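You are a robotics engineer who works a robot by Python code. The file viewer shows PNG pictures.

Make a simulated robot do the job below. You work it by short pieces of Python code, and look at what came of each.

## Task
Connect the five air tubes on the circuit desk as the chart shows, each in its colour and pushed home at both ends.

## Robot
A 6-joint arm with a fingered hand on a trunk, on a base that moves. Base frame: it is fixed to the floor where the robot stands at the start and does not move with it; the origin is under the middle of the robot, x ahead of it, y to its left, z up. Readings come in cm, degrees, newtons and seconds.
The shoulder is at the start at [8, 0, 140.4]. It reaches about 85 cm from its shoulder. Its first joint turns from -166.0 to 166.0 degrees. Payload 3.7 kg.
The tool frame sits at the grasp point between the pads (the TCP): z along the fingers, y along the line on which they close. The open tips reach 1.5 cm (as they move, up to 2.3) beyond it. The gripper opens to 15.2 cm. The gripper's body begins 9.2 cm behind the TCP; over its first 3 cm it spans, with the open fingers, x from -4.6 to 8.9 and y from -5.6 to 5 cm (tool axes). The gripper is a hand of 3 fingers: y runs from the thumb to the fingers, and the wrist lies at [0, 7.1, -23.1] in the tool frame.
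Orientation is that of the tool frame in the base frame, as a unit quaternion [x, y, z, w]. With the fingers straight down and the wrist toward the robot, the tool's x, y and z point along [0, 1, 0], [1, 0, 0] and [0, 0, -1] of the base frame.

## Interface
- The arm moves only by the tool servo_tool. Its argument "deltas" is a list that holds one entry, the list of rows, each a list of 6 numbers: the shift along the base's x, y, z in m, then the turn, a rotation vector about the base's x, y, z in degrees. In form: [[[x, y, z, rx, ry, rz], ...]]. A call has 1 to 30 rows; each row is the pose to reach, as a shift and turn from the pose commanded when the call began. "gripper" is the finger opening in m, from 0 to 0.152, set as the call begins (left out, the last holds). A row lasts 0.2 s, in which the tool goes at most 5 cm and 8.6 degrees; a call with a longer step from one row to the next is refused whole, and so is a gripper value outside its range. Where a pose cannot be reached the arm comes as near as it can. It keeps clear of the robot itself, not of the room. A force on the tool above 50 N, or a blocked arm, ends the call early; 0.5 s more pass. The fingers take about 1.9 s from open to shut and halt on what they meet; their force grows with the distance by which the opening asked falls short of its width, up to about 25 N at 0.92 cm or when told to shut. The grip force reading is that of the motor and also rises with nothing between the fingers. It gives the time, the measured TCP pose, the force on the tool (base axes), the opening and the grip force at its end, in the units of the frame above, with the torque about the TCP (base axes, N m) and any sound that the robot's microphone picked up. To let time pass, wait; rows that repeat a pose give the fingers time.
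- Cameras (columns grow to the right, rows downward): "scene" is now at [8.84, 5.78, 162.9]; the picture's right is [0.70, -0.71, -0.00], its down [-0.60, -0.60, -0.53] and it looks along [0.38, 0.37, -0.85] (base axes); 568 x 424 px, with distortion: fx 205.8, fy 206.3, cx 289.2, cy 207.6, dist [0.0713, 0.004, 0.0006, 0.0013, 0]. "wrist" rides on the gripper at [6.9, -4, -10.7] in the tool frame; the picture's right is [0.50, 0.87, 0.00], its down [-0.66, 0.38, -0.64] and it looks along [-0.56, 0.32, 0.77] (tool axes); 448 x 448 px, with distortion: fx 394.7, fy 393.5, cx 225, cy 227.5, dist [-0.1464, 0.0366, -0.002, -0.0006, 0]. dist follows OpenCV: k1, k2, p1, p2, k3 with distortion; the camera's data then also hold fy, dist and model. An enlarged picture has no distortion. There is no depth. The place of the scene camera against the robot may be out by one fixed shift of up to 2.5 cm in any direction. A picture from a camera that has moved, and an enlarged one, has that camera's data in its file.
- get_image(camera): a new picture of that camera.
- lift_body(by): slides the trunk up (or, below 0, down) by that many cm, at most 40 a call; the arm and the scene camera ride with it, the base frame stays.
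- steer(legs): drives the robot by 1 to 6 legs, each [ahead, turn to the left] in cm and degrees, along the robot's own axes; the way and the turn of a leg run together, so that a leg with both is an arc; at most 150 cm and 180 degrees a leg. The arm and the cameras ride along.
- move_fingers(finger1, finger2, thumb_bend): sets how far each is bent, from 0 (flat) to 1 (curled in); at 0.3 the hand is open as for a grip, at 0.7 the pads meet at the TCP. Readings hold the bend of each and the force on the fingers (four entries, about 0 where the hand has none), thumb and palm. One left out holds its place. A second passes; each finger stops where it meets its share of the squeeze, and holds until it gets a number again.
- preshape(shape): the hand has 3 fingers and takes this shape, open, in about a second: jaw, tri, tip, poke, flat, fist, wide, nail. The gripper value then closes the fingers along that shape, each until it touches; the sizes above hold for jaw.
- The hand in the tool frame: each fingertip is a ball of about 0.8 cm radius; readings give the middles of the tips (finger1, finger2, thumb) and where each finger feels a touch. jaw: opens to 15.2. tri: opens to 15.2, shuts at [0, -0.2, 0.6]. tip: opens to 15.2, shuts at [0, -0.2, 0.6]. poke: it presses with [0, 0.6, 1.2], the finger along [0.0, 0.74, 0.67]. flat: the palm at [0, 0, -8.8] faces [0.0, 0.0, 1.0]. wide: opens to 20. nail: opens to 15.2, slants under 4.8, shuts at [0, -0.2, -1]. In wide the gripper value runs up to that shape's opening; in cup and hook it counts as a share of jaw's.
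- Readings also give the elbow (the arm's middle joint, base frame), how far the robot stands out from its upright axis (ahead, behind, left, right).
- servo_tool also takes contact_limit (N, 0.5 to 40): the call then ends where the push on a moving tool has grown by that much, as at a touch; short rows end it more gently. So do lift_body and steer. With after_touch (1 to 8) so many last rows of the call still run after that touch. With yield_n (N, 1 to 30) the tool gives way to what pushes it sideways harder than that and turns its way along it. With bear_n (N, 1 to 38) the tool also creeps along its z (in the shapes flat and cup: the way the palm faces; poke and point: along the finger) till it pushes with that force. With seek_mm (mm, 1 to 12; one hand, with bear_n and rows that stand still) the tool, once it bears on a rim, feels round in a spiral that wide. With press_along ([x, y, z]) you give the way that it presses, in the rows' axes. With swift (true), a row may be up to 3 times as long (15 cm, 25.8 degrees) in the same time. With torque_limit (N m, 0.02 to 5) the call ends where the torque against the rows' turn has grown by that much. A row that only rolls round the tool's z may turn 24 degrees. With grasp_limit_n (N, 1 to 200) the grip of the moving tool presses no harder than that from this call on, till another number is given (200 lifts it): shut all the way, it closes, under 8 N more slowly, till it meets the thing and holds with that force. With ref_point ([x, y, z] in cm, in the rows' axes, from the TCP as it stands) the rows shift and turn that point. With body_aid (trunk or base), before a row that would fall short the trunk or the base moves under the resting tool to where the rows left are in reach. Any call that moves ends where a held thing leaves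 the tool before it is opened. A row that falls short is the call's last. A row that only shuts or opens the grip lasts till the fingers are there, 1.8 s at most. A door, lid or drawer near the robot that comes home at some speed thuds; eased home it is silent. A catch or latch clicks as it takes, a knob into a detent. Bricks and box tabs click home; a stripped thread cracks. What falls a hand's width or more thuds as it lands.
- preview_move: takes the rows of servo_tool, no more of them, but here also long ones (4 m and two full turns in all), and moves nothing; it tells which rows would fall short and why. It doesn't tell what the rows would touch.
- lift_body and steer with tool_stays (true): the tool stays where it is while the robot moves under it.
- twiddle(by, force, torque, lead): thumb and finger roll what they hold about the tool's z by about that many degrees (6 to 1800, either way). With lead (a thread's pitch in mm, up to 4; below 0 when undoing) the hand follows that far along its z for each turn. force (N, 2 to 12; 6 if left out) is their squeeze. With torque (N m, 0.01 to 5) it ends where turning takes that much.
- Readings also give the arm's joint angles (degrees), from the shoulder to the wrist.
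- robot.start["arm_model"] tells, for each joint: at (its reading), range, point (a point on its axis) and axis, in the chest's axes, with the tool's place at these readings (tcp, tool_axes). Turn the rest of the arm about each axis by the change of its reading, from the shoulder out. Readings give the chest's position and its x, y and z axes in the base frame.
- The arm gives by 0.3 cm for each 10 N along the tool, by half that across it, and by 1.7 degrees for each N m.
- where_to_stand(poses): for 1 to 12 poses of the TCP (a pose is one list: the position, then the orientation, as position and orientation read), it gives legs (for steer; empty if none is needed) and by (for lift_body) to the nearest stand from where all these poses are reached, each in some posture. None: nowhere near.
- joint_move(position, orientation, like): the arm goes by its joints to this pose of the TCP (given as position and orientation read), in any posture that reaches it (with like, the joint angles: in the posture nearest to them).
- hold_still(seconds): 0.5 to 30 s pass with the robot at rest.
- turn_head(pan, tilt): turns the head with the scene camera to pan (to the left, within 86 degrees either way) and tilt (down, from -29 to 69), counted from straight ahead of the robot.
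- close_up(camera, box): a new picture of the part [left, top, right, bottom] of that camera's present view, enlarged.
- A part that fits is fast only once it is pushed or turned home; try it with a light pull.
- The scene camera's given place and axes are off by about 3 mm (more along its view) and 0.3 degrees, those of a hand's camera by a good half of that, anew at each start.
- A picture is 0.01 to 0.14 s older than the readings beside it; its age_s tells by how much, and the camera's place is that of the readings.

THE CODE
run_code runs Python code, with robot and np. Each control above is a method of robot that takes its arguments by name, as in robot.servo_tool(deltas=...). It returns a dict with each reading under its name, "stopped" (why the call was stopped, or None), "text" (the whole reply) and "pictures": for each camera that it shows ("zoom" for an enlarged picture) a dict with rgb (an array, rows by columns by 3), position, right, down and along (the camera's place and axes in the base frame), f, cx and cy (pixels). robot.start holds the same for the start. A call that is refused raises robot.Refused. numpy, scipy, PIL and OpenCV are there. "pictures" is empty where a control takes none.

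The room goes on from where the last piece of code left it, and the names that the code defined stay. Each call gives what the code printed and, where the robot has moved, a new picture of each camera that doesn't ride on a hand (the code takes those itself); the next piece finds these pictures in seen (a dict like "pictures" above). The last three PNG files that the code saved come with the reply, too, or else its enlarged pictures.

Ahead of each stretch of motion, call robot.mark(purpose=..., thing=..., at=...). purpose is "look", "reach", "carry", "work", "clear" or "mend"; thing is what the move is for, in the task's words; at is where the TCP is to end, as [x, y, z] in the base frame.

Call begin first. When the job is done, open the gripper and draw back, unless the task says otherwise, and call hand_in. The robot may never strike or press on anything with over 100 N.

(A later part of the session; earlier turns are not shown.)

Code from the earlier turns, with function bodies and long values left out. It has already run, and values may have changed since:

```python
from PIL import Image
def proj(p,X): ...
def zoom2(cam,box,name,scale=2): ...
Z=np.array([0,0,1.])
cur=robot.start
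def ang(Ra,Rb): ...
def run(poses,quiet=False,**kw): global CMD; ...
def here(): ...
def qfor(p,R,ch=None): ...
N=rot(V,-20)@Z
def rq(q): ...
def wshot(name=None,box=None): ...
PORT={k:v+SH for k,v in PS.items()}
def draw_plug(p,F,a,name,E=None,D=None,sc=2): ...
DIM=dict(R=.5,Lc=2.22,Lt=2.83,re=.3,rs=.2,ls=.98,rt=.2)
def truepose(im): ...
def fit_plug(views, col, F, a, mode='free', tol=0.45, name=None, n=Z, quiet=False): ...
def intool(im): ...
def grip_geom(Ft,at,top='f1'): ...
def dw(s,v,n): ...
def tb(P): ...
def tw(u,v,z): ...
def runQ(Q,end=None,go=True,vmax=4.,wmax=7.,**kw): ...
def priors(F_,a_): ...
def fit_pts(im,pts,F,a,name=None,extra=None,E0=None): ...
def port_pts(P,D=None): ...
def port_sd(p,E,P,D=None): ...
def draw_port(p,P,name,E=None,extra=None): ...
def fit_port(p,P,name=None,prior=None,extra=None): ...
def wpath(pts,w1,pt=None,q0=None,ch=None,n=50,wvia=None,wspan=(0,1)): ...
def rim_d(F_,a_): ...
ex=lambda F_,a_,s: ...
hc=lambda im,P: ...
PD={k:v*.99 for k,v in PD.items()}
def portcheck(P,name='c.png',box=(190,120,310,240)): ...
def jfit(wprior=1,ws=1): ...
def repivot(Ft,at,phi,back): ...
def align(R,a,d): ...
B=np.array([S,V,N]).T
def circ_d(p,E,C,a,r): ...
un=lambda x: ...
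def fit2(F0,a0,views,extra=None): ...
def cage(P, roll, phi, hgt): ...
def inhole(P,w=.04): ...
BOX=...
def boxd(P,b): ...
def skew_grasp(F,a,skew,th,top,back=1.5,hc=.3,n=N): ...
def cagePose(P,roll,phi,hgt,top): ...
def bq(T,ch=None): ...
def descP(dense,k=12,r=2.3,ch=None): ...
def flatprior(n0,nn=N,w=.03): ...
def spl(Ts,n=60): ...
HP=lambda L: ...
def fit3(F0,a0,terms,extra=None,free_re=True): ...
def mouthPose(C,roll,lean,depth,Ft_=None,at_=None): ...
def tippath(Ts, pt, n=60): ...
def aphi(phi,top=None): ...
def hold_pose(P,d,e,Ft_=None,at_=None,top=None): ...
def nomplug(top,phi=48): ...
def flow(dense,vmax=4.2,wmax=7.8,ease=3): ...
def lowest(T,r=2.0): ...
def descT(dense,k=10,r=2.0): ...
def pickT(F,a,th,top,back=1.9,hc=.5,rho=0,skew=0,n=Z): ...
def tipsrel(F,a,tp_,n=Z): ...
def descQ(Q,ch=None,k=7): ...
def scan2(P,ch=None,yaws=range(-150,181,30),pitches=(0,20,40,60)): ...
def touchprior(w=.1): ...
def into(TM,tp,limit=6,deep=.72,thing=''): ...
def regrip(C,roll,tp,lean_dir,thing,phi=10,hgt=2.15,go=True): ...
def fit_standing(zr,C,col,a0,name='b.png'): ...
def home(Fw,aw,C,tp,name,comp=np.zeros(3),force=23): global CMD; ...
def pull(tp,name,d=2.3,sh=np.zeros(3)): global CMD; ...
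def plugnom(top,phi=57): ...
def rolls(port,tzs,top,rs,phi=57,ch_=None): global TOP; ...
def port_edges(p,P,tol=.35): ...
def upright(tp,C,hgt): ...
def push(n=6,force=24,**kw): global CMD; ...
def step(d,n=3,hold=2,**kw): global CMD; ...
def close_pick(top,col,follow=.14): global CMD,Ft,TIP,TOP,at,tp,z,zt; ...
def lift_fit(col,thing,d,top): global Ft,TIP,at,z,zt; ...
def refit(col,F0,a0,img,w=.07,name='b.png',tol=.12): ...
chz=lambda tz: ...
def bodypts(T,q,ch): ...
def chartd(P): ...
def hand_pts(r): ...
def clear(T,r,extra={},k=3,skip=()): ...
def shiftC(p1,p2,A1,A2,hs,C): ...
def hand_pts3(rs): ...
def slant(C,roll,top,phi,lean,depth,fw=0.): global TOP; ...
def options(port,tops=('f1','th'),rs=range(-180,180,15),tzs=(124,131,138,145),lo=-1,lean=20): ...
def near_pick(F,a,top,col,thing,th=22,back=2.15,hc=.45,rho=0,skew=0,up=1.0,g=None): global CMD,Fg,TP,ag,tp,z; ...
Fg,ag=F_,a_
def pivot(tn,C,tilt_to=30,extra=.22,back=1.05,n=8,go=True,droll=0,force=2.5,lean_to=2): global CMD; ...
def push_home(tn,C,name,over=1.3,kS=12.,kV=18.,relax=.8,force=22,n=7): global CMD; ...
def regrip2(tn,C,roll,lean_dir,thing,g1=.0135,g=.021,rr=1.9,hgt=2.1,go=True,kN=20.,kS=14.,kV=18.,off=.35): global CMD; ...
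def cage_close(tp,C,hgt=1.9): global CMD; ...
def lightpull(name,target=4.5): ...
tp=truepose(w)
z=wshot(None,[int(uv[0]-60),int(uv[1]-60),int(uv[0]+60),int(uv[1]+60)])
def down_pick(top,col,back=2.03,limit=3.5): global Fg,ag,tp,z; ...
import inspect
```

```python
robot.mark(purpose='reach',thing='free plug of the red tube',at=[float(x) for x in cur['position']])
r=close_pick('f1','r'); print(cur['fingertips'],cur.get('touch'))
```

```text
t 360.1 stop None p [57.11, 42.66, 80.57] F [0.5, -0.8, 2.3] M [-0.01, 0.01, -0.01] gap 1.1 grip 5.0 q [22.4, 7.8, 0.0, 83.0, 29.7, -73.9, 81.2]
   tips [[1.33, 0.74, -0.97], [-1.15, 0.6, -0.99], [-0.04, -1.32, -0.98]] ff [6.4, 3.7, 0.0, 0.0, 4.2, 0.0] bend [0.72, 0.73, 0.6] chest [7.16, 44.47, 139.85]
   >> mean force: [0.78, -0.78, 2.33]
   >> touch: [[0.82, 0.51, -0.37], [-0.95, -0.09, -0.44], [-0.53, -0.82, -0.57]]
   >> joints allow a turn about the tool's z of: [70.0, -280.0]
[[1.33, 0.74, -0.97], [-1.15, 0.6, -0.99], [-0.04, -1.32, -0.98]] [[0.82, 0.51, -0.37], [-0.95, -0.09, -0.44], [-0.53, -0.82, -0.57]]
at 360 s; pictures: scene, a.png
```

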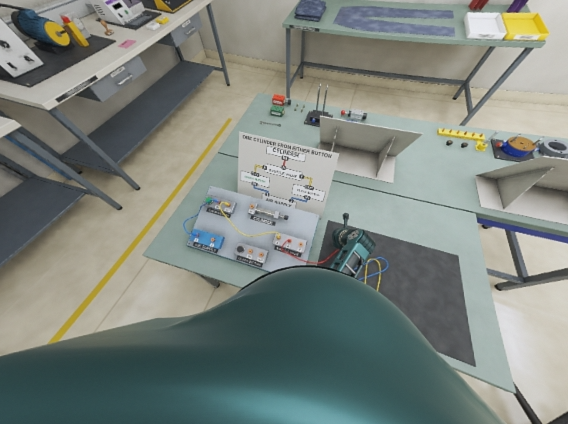

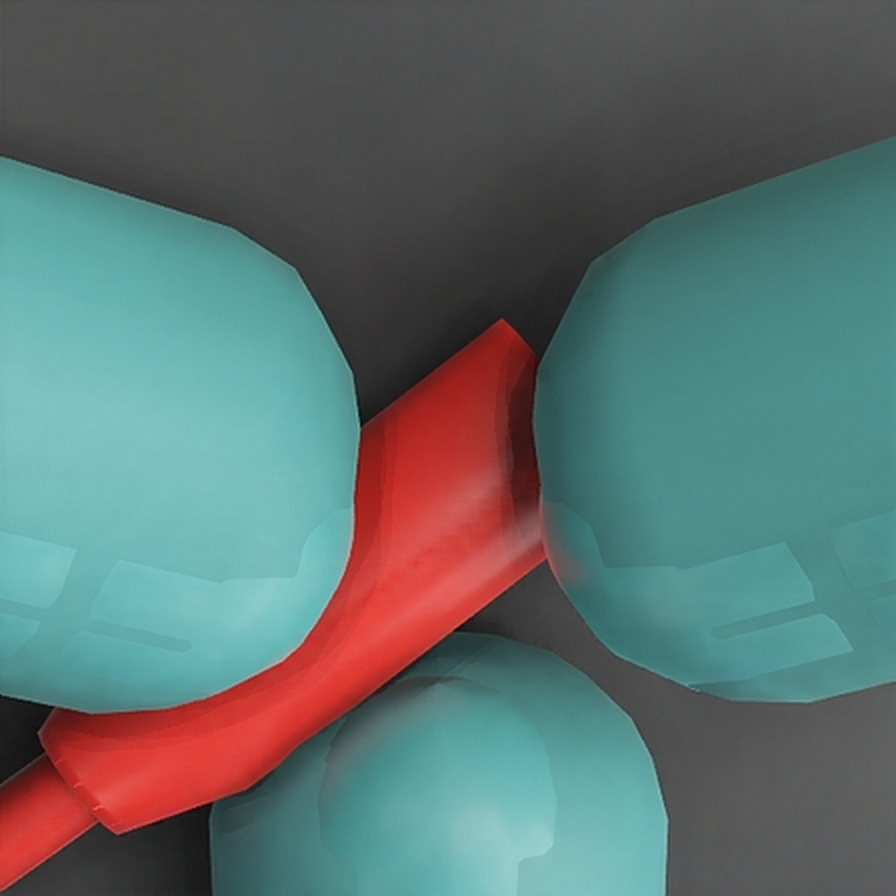

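```python
zt=intool(z);F0,a0=plugnom('f1',64)
Ft,at=fit_plug([zt],'r',F0,a0,'free',.45,'b.png',n=np.array([0,0,1.]));grip_geom(Ft,at,'f1');TIP=Ft+DIM['ls']*at
zoom2('scene',[190,150,410,330],'s0.png')
print({k:np.round(tb(P),1).tolist() for k,P in PORT.items()})
options('cIN',tops=('f1',),tzs=(136,139.85,144))
print(BOX)
```

```text
fit free [ 0.676  0.202 -0.038] [0.828 0.436 0.351] n 312 med 0.4
plug in tool [ 0.676  0.202 -0.038] [0.828 0.436 0.351] phi 69.4 lat -0.16 yaw -2.1
   f1 (fwd,lat,up) [0.449 0.043 1.176]
   f2 (fwd,lat,up) [-1.673  1.154  0.518]
   th (fwd,lat,up) [-1.588 -1.051  0.297]
   touch f1 [0.137 0.16  0.426]
   touch f2 [-1.615  0.516 -0.121]
   touch th [-1.632 -0.335 -0.081]
{'gIN': [17.5, 42.0, 91.9], 'gOUT': [17.5, 37.5, 91.9], 'cIN': [19.4, 27.8, 92.5], 's1': [3.4, 45.5, 86.8], 's2': [3.4, 38.5, 86.8], 'bIN': [3.4, 22.5, 86.7], 'bOUT': [3.5, 18.1, 86.7], 'X': [11.0, 13.6, 89.4], 'A': [11.0, 9.1, 89.4], 'Y': [11.0, 4.5, 89.4]}
cIN f1 -180 0.51f1k-cyl 3.09f1k-panel 0.38f1d-cyl 2.81f1k-panel | 136:(-61, 19, 72, -86, -97, -40)>(-78, -98, -51) 139.85:(-61, 20, 61, -85, -96, -30)>(-77, -96, -42) 144:(-61, 25, 43, -83, -95, -18)>(-76, -93, -31)
cIN f1 -165 0.45f1k-cyl 3.09f1k-panel 0.32f1k-cyl 2.81f1k-panel | 136:(-58, 10, 83, -87, -81, -48)>(-79, -83, -61) 139.85:(-58, 11, 73, -89, -81, -40)>(-80, -82, -53) 144:(-58, 14, 60, -90, -81, -29)>(-81, -80, -43)
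cIN f1 -150 0.44f1k-cyl 3.09f1k-panel 0.16f1k-cyl 2.81f1k-panel | 136:(-54, 3, 92, -86, -63, -56)>(-75, -67, -72) 139.85:(-54, 4, 83, -90, -63, -47)>(-79, -65, -63) 144:(-54, 6, 71, -96, -63, -36)>(-83, -64, -52)
cIN f1 -135 0.44f1k-cyl 3.09f1k-panel 0.16f1k-cyl 2.81f1k-panel | 136:(-47, -1, 99, -80, -42, -67)>(-66, -50, -86) 139.85:(-47, -1, 90, -89, -41, -54)>(-73, -47, -76) 144:(-47, 1, 79, -100, -42, -40)>(-82, -45, -63)
cIN f1 -120 0.44f1k-cyl 3.09f1k-panel 0.16f1k-cyl 2.81f1k-panel | 136:(-37, -3, 103, -57, -22, -94)>(-45, -35, -111) 139.85:(-37, -3, 94, -79, -18, -71)>(-56, -29, -99) 144:(-37, -1, 83, -107, -19, -41)>(-72, -25, -81)
cIN f1 -90 0.44f1k-cyl 3.09f1k-panel 0.16f1k-cyl 2.81f1k-panel | 139.85:(-21, 3, 94, 61, -30, 141)>(33, -31, 162) 144:(-21, 4, 84, 77, -26, 123)>(44, -24, 150)
cIN f1 -75 0.44f1k-cyl 3.09f1k-panel 0.16f1k-cyl 2.81f1k-panel | 136:(-17, 10, 97, 59, -52, 142)>(43, -53, 150) 139.85:(-17, 9, 89, 65, -48, 133)>(48, -47, 143) 144:(-17, 10, 79, 73, -45, 121)>(55, -41, 133)
cIN f1 -60 0.44f1k-cyl 3.09f1k-panel 0.16f1k-cyl 2.81f1k-panel | 136:(-15, 18, 89, 63, -67, 134)>(50, -67, 139) 139.85:(-15, 17, 82, 66, -64, 126)>(53, -62, 132) 144:(-15, 17, 72, 71, -60, 117)>(58, -57, 123)
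cIN f1 -45 0.44f1k-cyl 3.09f1k-panel 0.16f1k-cyl 2.81f1k-panel | 136:(-15, 26, 79, 64, -81, 127)>(54, -79, 129) 139.85:(-15, 25, 71, 65, -77, 120)>(55, -74, 123) 144:(-15, 26, 61, 67, -73, 111)>(58, -69, 115)
cIN f1 -30 0.49f1k-cyl 3.09f1k-panel 0.4f1d-cyl 2.81f1k-panel | 136:(-17, 35, 67, 62, -91, 120)>(54, -90, 121) 139.85:(-17, 35, 58, 62, -87, 112)>(54, -85, 114) 144:(-17, 37, 45, 63, -82, 102)>(55, -80, 107)
cIN f1 -15 0.69f1k-cyl 3.09f1k-panel 0.47f1d-cyl 2.81f1k-panel | 136:(-19, 44, 50, 58, -100, 109)>(52, -99, 111) 139.85:(-19, 46, 38, 57, -94, 101)>(51, -94, 104)
{'sup': (2.4, 7.25, 35.3, 48.6, 3.05), 'blk': (2.4, 7.25, 15.5, 29.15, 3.05), 'grn': (17.5, 22.1, 35.5, 48.4, 3.05), 'shu': (10.4, 15.2, 1.5, 15.5, 3.05), 'cyl': (19.4, 24.2, 8, 29.5, 3.1), 'bbut': (3.5, 6.1, 25.3, 27.9, 4.5), 'gbut': (18.7, 21.3, 45.2, 47.8, 4.5)}
at 360 s; pictures: b.png, s0.png
```

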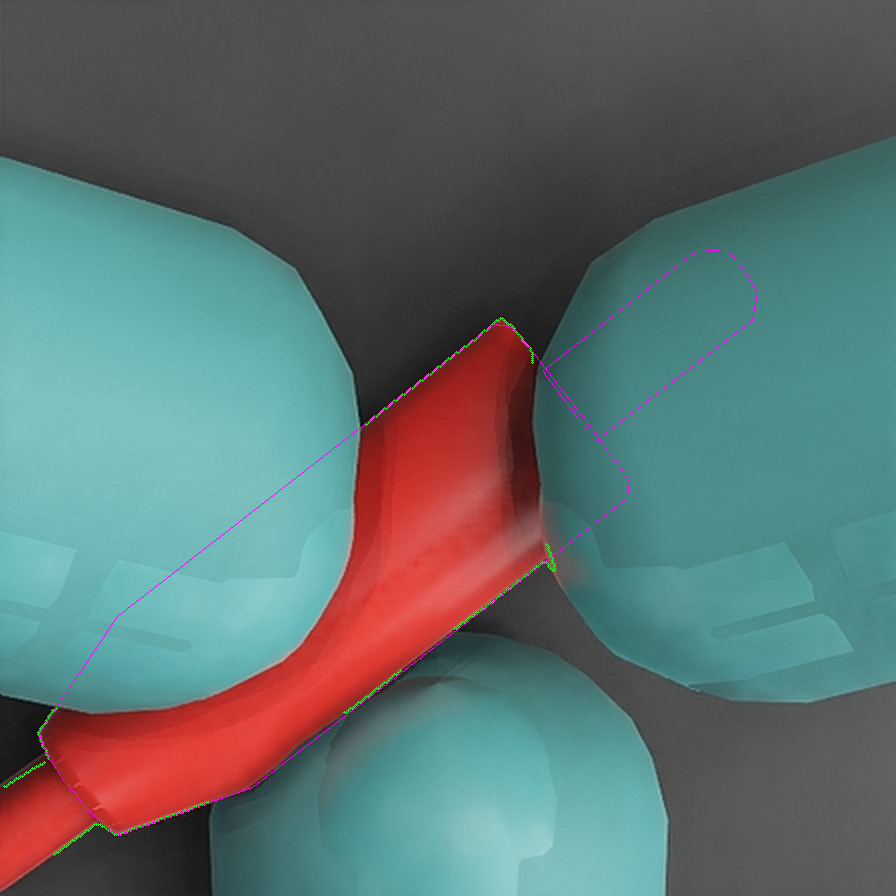

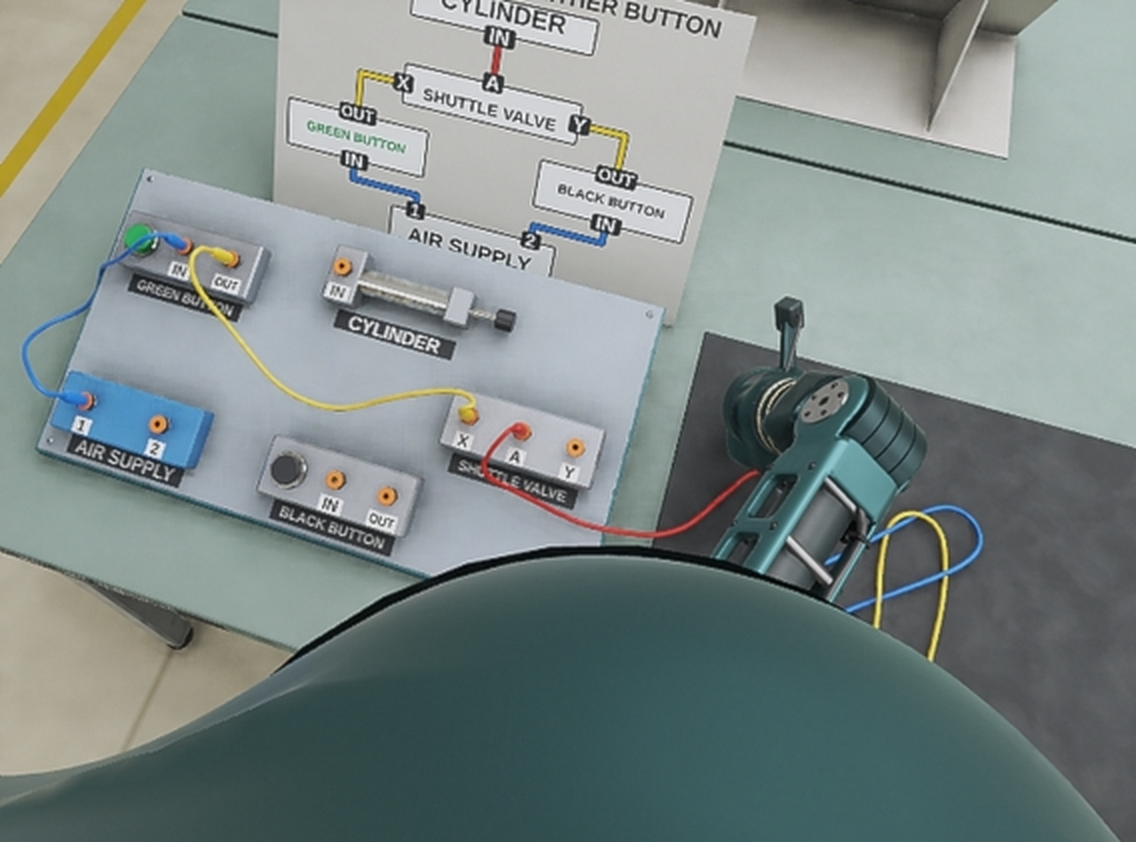

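```python
Fn,an=plugnom('f1',64);Fn=Fn+.22*an
C=PORT['cIN']+.2*N
TM=mouthPose(C,-60,21,0,Fn,an);TH=(TM[0]+1.7*N,TM[1])
q1=qfor(*TH);print(rq(q1),clear(TH,1.3),clear(TM,1.3,skip=('cIN',)))
Ft,at=Fn,an;TIP=Ft+DIM['ls']*at
p0=tb(here()[0]+here()[1]@Ft);print(p0)
Pend=TH[0]+TH[1]@Ft
pts=[tw(p0[0]-.1,p0[1]+.1,p0[2]+2.2),tw(18,-11,94),tw(13.5,1,106),tw(13,13,108),tw(16,23.5,103),Pend+2.2*N,Pend]
Q=wpath(pts,q1[3:],wspan=(.1,.85));descQ(Q,k=12)
path=runQ(Q,TH,go=False,vmax=3.5)
print(min(chartd(T[0]+T[1]@np.array([6.9,-4,-11.5])) for T in path),max(chartd(T[0]+T[1]@np.array([6.9,-4,-11.5])) for T in path))
print([clear(T,1.3,k=1) for T in path[::2] if tb(T[0])[1]>-2])
```

```text
(-15, 17, 86, 65, -66, 130) [(1.84, 'f1d', 'cIN'), (2.39, 'f1k', 'cyl'), (5.04, 'f1k', 'panel')] [(0.69, 'f1k', 'cyl'), (3.34, 'f1k', 'panel'), (6.53, 'thk', 'gOUT')]
[ 20.007 -14.676  80.566]
(22, 8, 83, 30, -74, 81) plug [ 19.8 -14.8  80.9] yaw -52 g(fwd,lat,up) [ 0.07  0.   -1.  ] wrist [ 11. -14. 103.] low z 80.6
(22, 2, 95, 30, -74, 81) plug [ 19.8 -14.2  84.8] yaw -51 g(fwd,lat,up) [-0.04  0.07 -1.  ] wrist [  9. -12. 106.] low z 84.0
(21, -4, 111, 32, -73, 84) plug [ 18.9 -12.6  90.2] yaw -53 g(fwd,lat,up) [-0.12  0.18 -0.98] wrist [  5. -11. 110.] low z 88.8
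(20, -10, 126, 36, -73, 90) plug [17.3 -9.6 96.4] yaw -56 g(fwd,lat,up) [-0.14  0.35 -0.93] wrist [  1.  -9. 114.] low z 94.6
(18, -15, 137, 40, -72, 96) plug [ 15.5  -5.6 101.4] yaw -56 g(fwd,lat,up) [-0.1   0.48 -0.87] wrist [ -3.  -7. 117.] low z 99.3
(13, -18, 145, 46, -70, 104) plug [ 13.6   0.2 105.7] yaw -52 g(fwd,lat,up) [ 0.    0.61 -0.79] wrist [ -5.  -5. 119.] low z 103.7
(8, -17, 146, 51, -69, 110) plug [ 12.9   5.4 107.1] yaw -47 g(fwd,lat,up) [ 0.13  0.67 -0.73] wrist [ -5.  -4. 120.] low z 105.1
(1, -13, 143, 57, -68, 118) plug [ 12.9  12.3 108. ] yaw -37 g(fwd,lat,up) [ 0.3   0.71 -0.64] wrist [ -3.  -2. 120.] low z 106.1
(-4, -6, 134, 61, -67, 124) plug [ 14.1  17.5 106.9] yaw -30 g(fwd,lat,up) [ 0.45  0.68 -0.58] wrist [  2.   1. 119.] low z 105.4
(-10, 3, 117, 64, -66, 129) plug [ 15.9  23.2 103.2] yaw -25 g(fwd,lat,up) [ 0.64  0.57 -0.51] wrist [  8.   4. 116.] low z 102.4
(-14, 10, 102, 65, -66, 130) plug [17.  26.9 99.6] yaw -25 g(fwd,lat,up) [ 0.74  0.45 -0.5 ] wrist [ 13.   8. 113.] low z 98.7
(-15, 17, 86, 65, -66, 130) plug [18.3 28.1 95.1] yaw -32 g(fwd,lat,up) [ 0.82  0.3  -0.5 ] wrist [ 17.   9. 110.] low z 94.1
23 rows; qmin [-15. -18.  84.  30. -73.  81.] qmax [ 22.  17. 146.  65. -66. 130.] end [-15.  17.  86.  65. -66. 130.] maxstep 9.6
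every row is in reach
fingertips at the last pose, as now bent (base frame): [[48.1, 82.8, 95.5], [45.9, 83.2, 96.3], [47.4, 84.6, 96.9]]
10.970071152252979 36.55105909215208
[[(12.52, 'f2k', 'A')], [(12.9, 'f2k', 'A')], [(13.42, 'f2k', 'X')], [(12.45, 'f2k', 'X')], [(9.4, 'f1k', 'cyl')], [(3.91, 'f1d', 'cIN')], [(1.84, 'f1d', 'cIN')]]
at 360 s; pictures: scene
```

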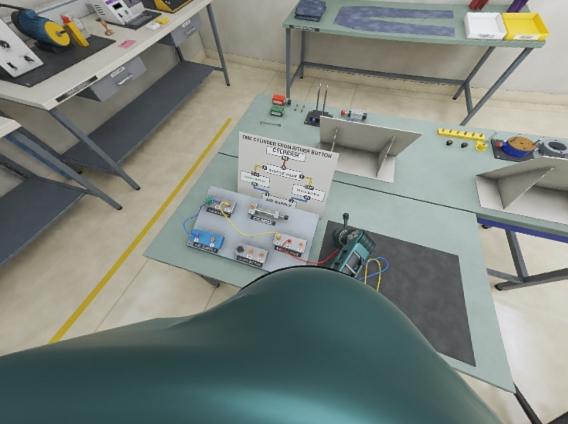

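```python
pts=[tw(p0[0]-.1,p0[1]+.1,p0[2]+2.2),tw(18.5,-11,94),tw(15.5,1,106),tw(15,13,108),tw(16.5,23.5,103),Pend+2.2*N,Pend]
Q=wpath(pts,q1[3:],wspan=(.1,.85))
robot.mark(purpose='carry',thing='red tube to cylinder IN',at=[float(x) for x in TH[0]])
r=runQ(Q,TH,vmax=3.0,gripper=0.0,grasp_limit_n=13)
w=wshot('a.png');zoom2('scene',[190,150,410,330],'s0.png')
```

```text
25 rows; qmin [-15. -14.  84.  30. -73.  81.] qmax [ 22.  17. 143.  65. -66. 130.] end [-15.  17.  86.  65. -66. 130.] maxstep 8.4
t 365.6 stop None p [46.74, 84.2, 95.44] F [0.3, 0.7, 0.3] M [-0.01, -0.02, 0.03] gap 0.81 grip 9.6 q [-14.7, 16.3, 0.0, 86.6, 65.1, -66.2, 131.1]
   tips [[1.04, 0.62, -0.97], [-1.15, 0.6, -0.99], [-0.04, -1.32, -0.98]] ff [9.1, 7.3, 0.0, 0.0, 9.4, 0.1] bend [0.73, 0.73, 0.6] chest [7.18, 44.5, 139.85]
   >> touch: [[0.65, 0.4, -0.28], [-0.76, -0.11, -0.5], [-0.38, -0.76, -0.54]]
   >> joints allow a turn about the tool's z of: [30.0, -80.0]
at 366 s; pictures: scene, a.png, s0.png
```

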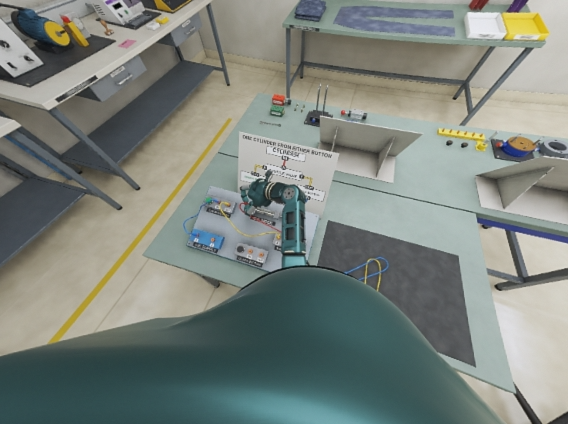

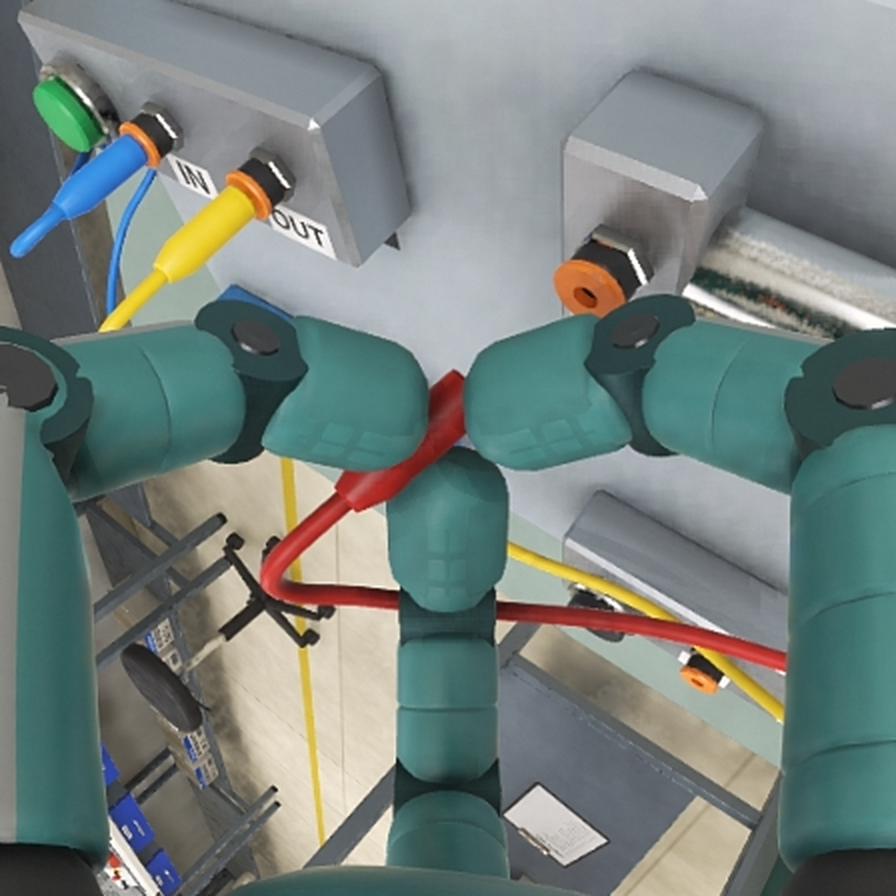

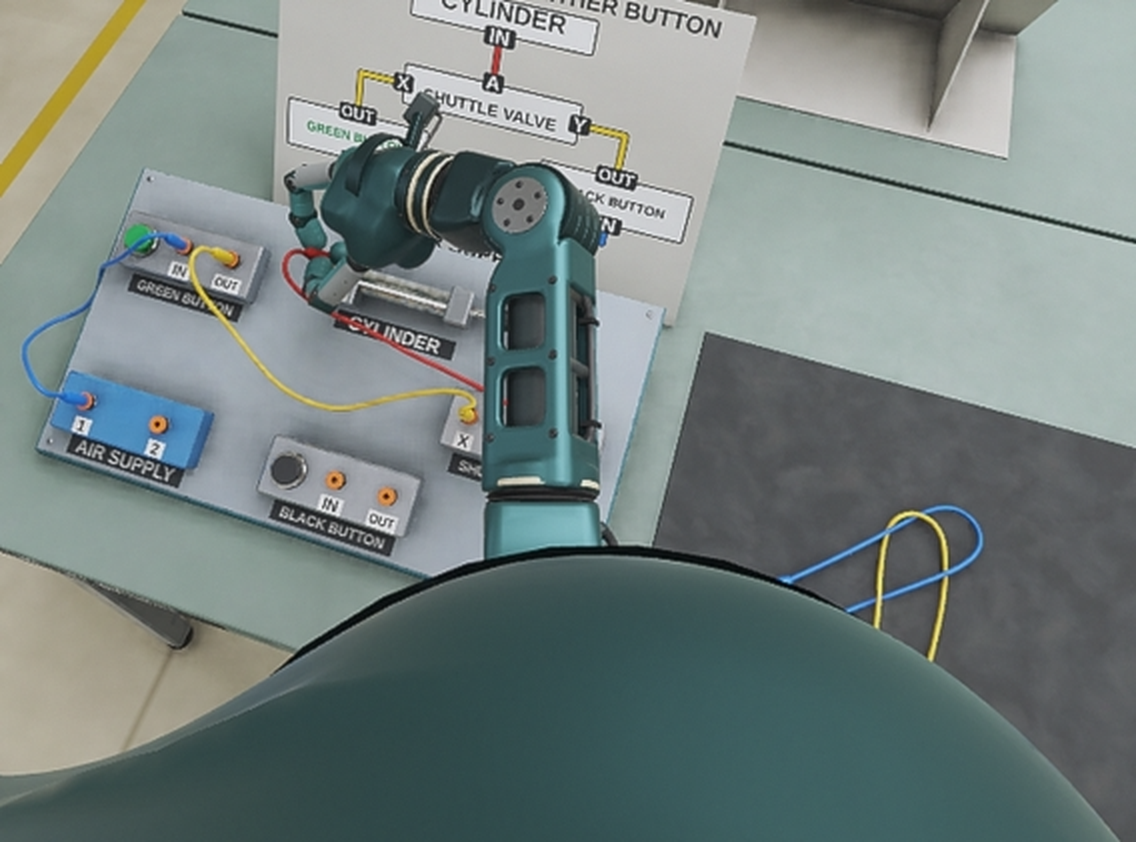

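```python
z1=wshot('a.png',[160,225,205,270]);z2=wshot('c.png',[205,175,250,220]);zp=wshot(None,[262,102,332,172]);tp=truepose(zp)
Pp=fit_port(zp,PORT['cIN'],'b.png');print((Pp-PORT['cIN'])@B)
print(DIM,PD)
```

```text
port [48.334 83.718 92.754] moved [-0.122 -0.137  0.251] n 401 rms 0.70 sd 0.025
[-0.053 -0.109  0.287]
{'R': 0.4895, 'Lc': 2.1733800000000003, 'Lt': 2.77057, 're': 0.29369999999999996, 'rs': 0.1958, 'ls': 0.9594199999999999, 'rt': 0.1958} {'R': np.float64(0.7032940652919822), 'Rt': np.float64(0.6433150990074871), 'c': np.float64(0.05997896628449522), 'H': np.float64(0.19287694109825806)}
at 366 s; pictures: a.png, c.png, b.png
```

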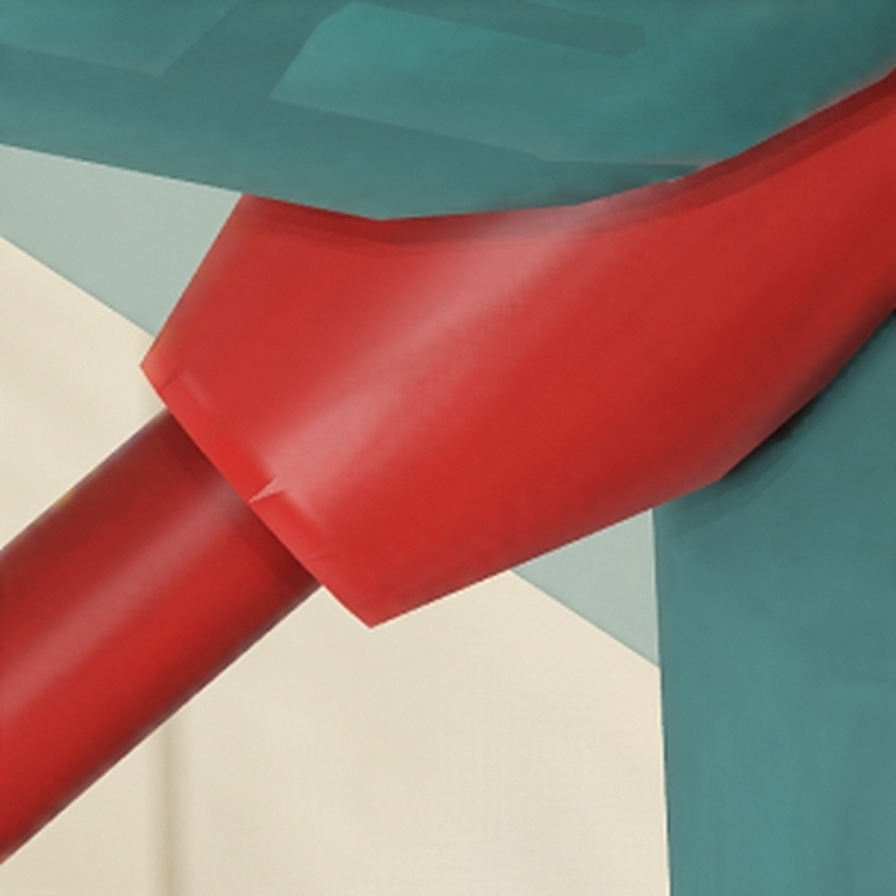

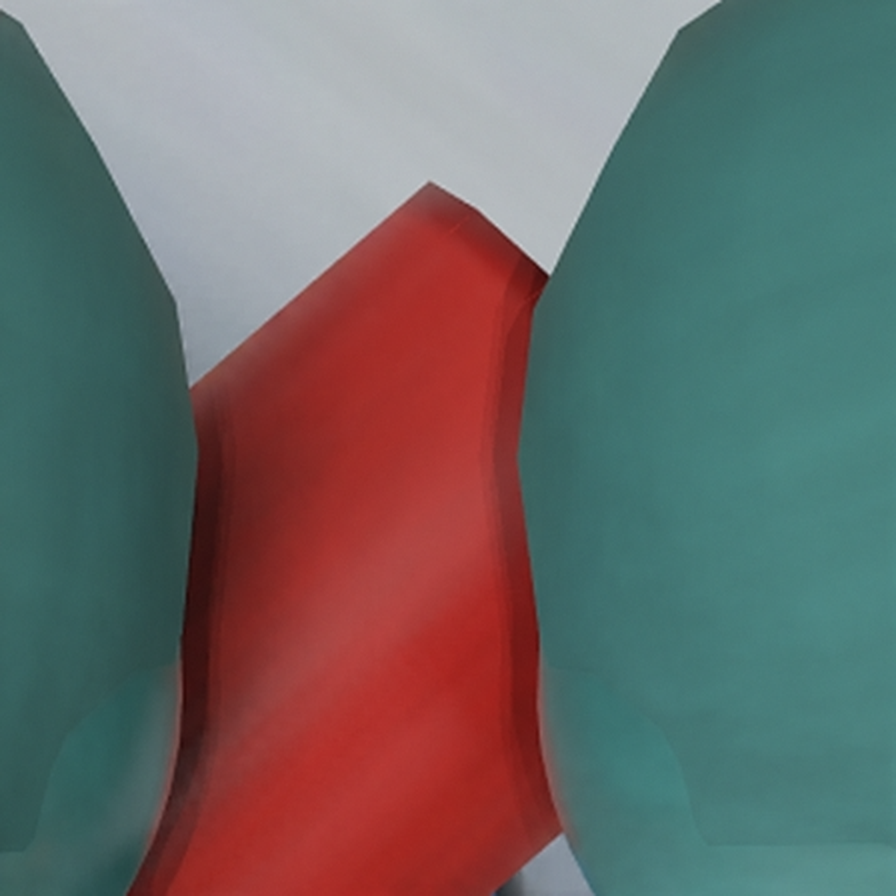

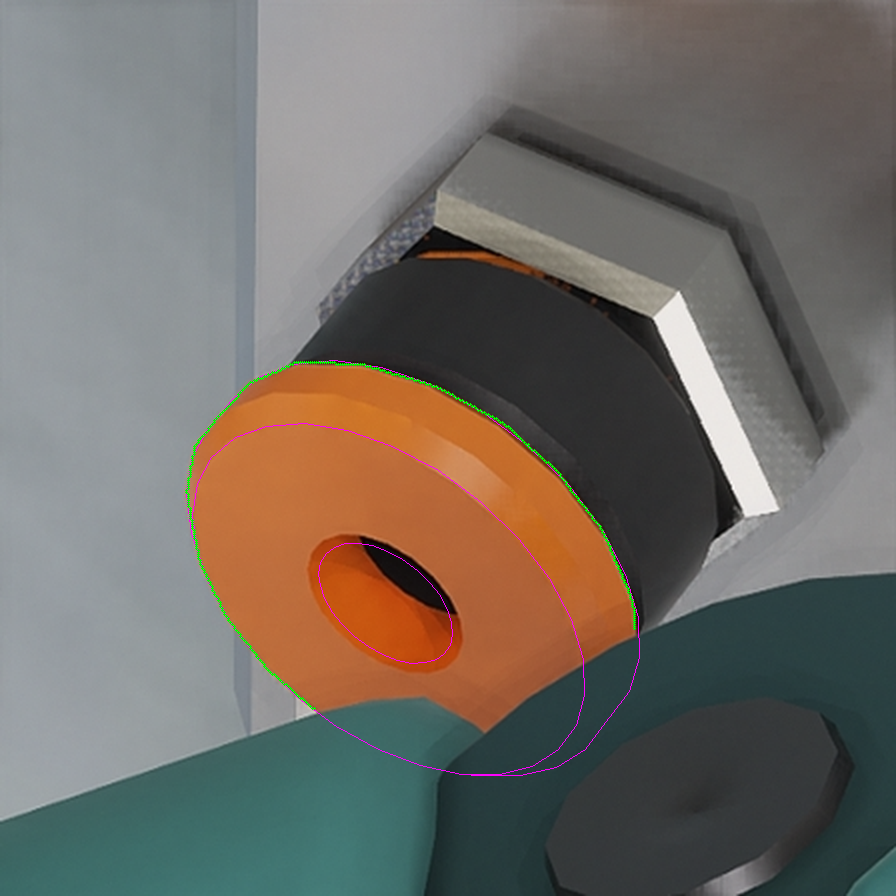

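```python
t1,t2=intool(z1),intool(z2)
S1=HP([(243,196),(215,241),(185,293),(155,342),(141,367),(371,628),(420,607),(510,571),(600,533),(650,510),(718,480)])
R1=HP([(166,402),(200,441),(250,498),(290,545),(318,578),(345,603)])
S2=HP([(190,386),(250,336),(320,276),(390,216),(430,181),(476,208),(510,240),(548,275),(562,831),(530,860),(495,890)])
F0,a0=plugnom('f1',63)
Ft,at=fit3(F0+.1*a0,a0,[(t1,S1,.8,'s'),(t1,R1,.8,'c'),(t2,S2,.8,'s')],touchprior(.12));grip_geom(Ft,at,'f1');TIP=Ft+DIM['ls']*at
draw_plug(t1,Ft,at,'a.png',S1);draw_plug(t2,Ft,at,'b.png',S2)
C=Pp;print('tip now',(tp[0]+tp[1]@TIP-C)@B,'axis',(tp[1]@at)@B)
TM=mouthPose(C,-60,21,0);print(rq(qfor(*TM)),'turn',ang(TM[1],tp[1]),clear(TM,1.2,skip=('cIN',)),clear((TM[0]-.3*N,TM[1]),1.2))
```

```text
[ 0.1  0.5 -0.4 -0.2  0.7  0.7 -1.5  0.3  0.9  0.1 -0.1  0.4 -0.9 -1.4 -0.4  0.9 -0.2  0.6 -0.3 -0.6 -1.  12.4  2.7 -0.9 -1.5 -0.4  0.  -0.3 -0.1 -0.9  0.4
 -0.2 -0.6] sd [0.002 0.021 0.012 0.008 0.005]
plug in tool [0.475 0.117 0.073] [0.765 0.424 0.485] phi 61.0 lat -0.14 yaw -0.9
   f1 (fwd,lat,up) [0.14  0.119 1.275]
   f2 (fwd,lat,up) [-1.554  1.196  0.399]
   th (fwd,lat,up) [-1.513 -1.02   0.328]
   touch f1 [0.083 0.146 0.455]
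   touch f2 [-1.319  0.402 -0.061]
   touch th [-1.323 -0.351 -0.045]
tip now [0.075 0.338 1.713] axis [ 0.166 -0.258 -0.952]
(-15, 17, 83, 62, -66, 130) turn 3.6204667997252646 [(0.93, 'f1k', 'cyl'), (3.57, 'f1k', 'panel'), (6.52, 'thk', 'gOUT')] [(0.28, 'f1t', 'cIN'), (0.63, 'f1k', 'cyl'), (3.27, 'f1k', 'panel')]
at 366 s; pictures: a.png, b.png
```

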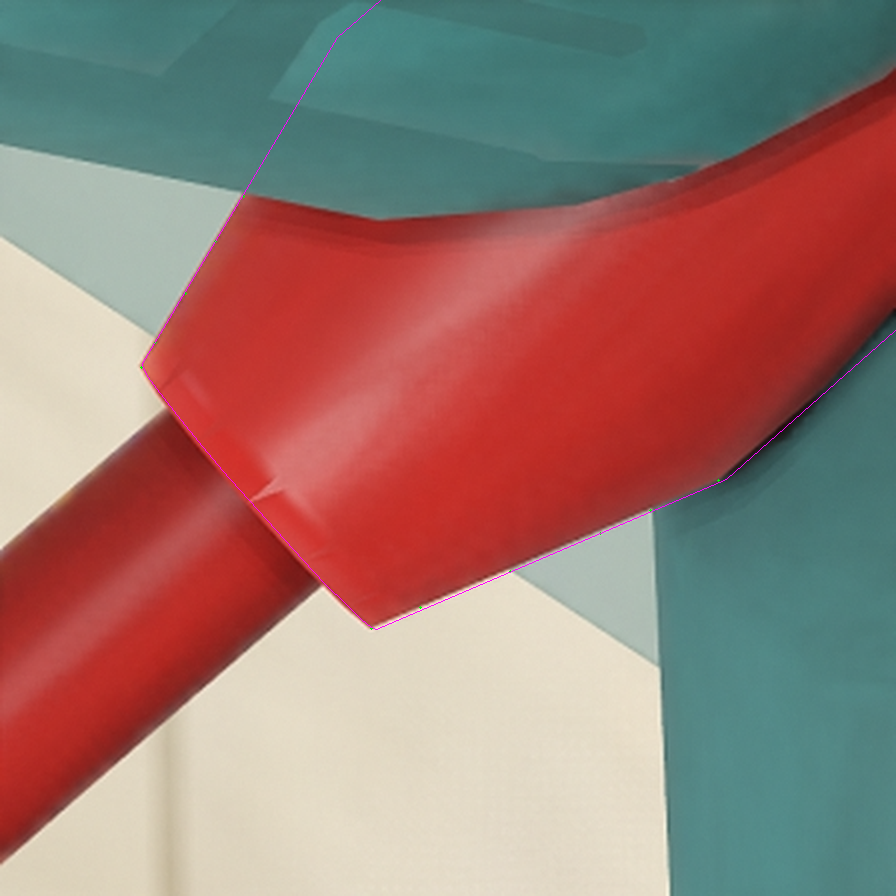

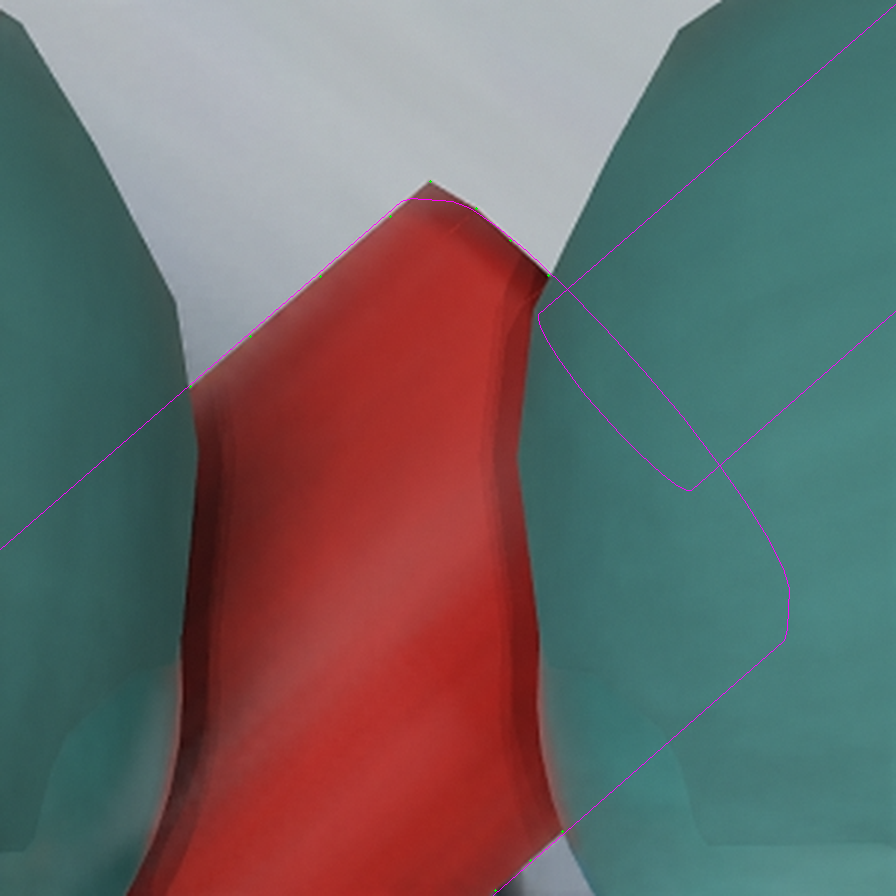

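```python
TM=mouthPose(C,-60,20,0);CMD=tp
r=into(TM,tp,limit=3.5,deep=.5,thing='red plug into cylinder IN')
zn=wshot('a.png',[205,140,295,230]);tn=truepose(zn);print('tip',(tn[0]+tn[1]@TIP-C)@B,'axis',(tn[1]@at)@B)
z3=wshot(None,[160,140,290,270]);draw_port(z3,C,'b.png',extra=(tn[0]+tn[1]@Ft,tn[1]@at))
```

```text
t 368.1 stop None p [47.52, 84.08, 93.46] F [-1.4, 0.0, 2.9] M [0.0, -0.02, 0.01] gap 0.8 grip 13.0 q [-15.0, 17.5, 0.0, 82.3, 63.5, -65.3, 128.6]
   tips [[1.02, 0.61, -1.0], [-1.15, 0.6, -0.99], [0.02, -1.26, -0.99]] ff [9.4, 9.6, 0.1, 0.0, 11.1, 0.0] bend [0.74, 0.73, 0.6] chest [7.2, 44.47, 139.66]
   >> touch: [[0.41, 0.35, -0.34], [-0.79, -0.12, -0.46], [-0.41, -0.81, -0.47]]
   >> joints allow a turn about the tool's z of: [30.0, -90.0]
F [-0.297  0.282  3.194]
tip [ 0.024 -0.001 -0.285] axis [ 0.173 -0.298 -0.939]
at 368 s; pictures: scene, a.png, b.png
```

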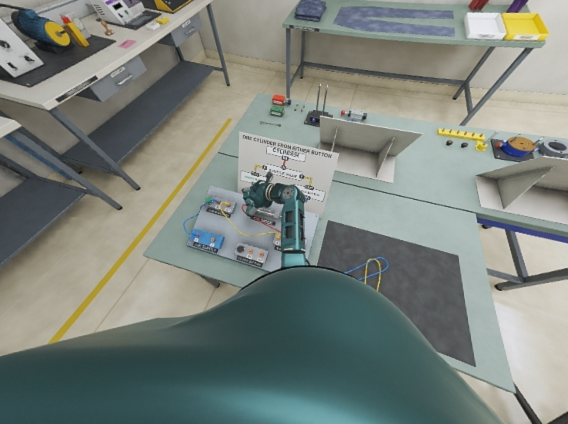

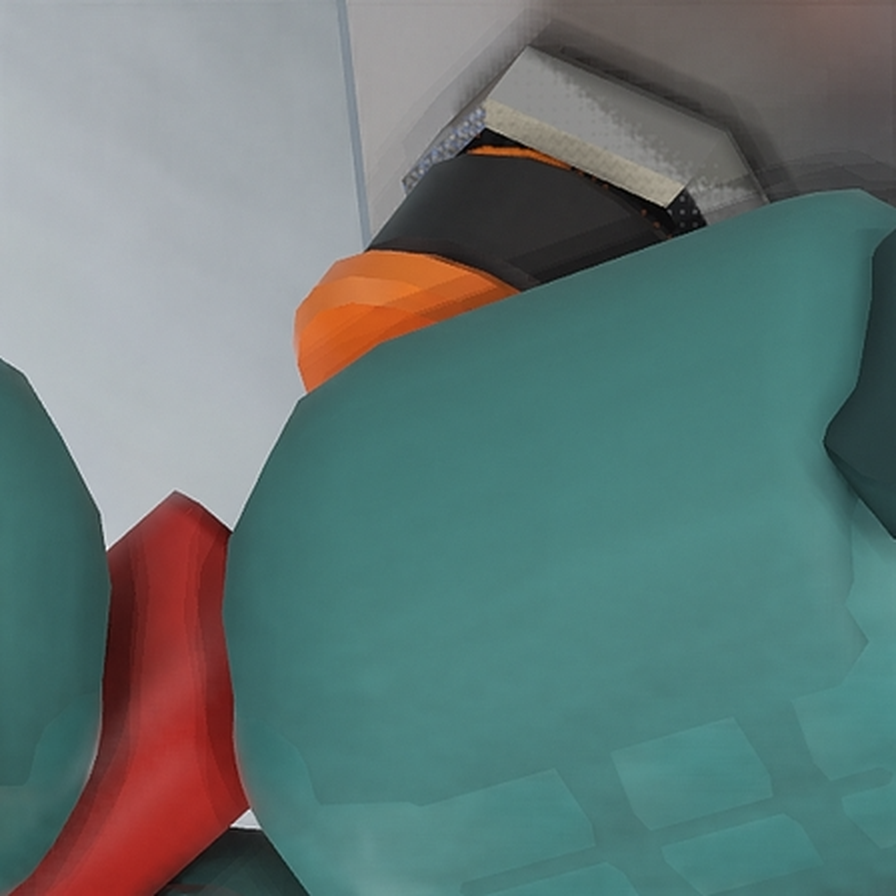

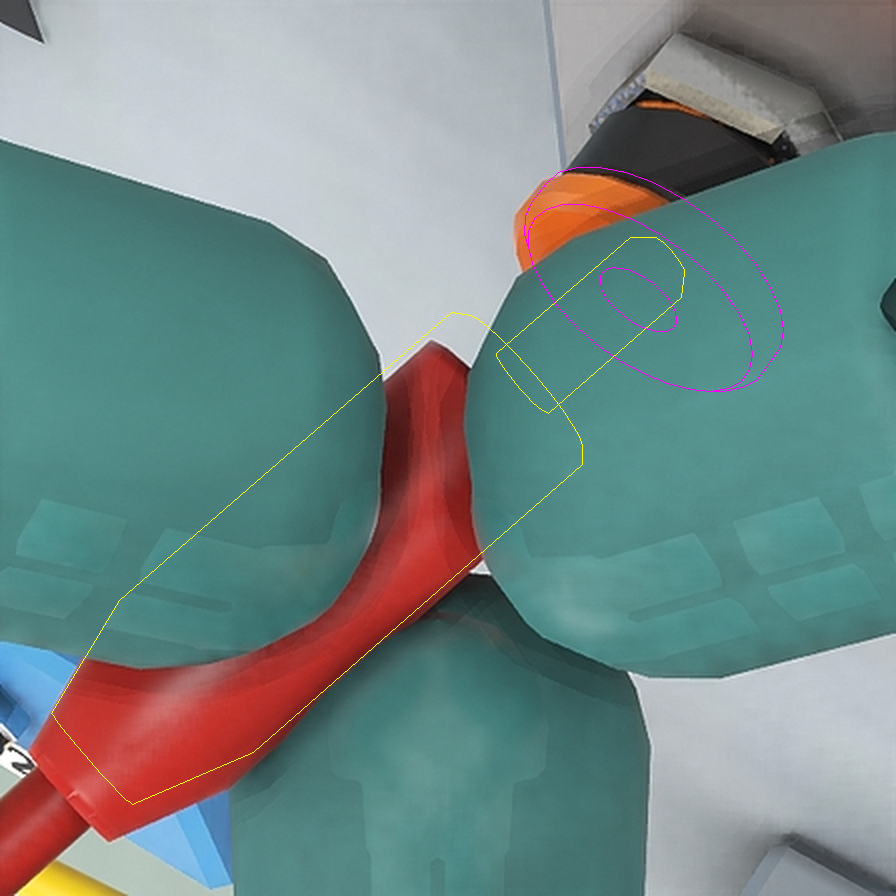

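```python
d=shiftC(zp,zn,[(490,129),(437,190),(435,226),(680,291),(654,318),(730,231)],[(530,44),(487,97),(484,127),(687,184),(667,207),(728,130)],[-1.3,-.98,-.88,-.98,-.88,-1.3],C)
C1=C+d
z1=wshot('a.png',[155,228,200,273]);z2=wshot('c.png',[205,175,250,220]);draw_port(zn,C1,'b.png')
print('poses',truepose(z1)[0]-tn[0])
```

```text
[-0.1 -0.3 -0.3 -0.1  1.   0.6 -0.1 -0.  -0.6 -0.2  0.3  0.1 -0.7  0.1  0.1  0.2  0.4 -0.4 -0.3  0.2  0.7] shift [0.004 0.024 0.088]
poses [0. 0. 0.]
at 368 s; pictures: a.png, c.png, b.png
```

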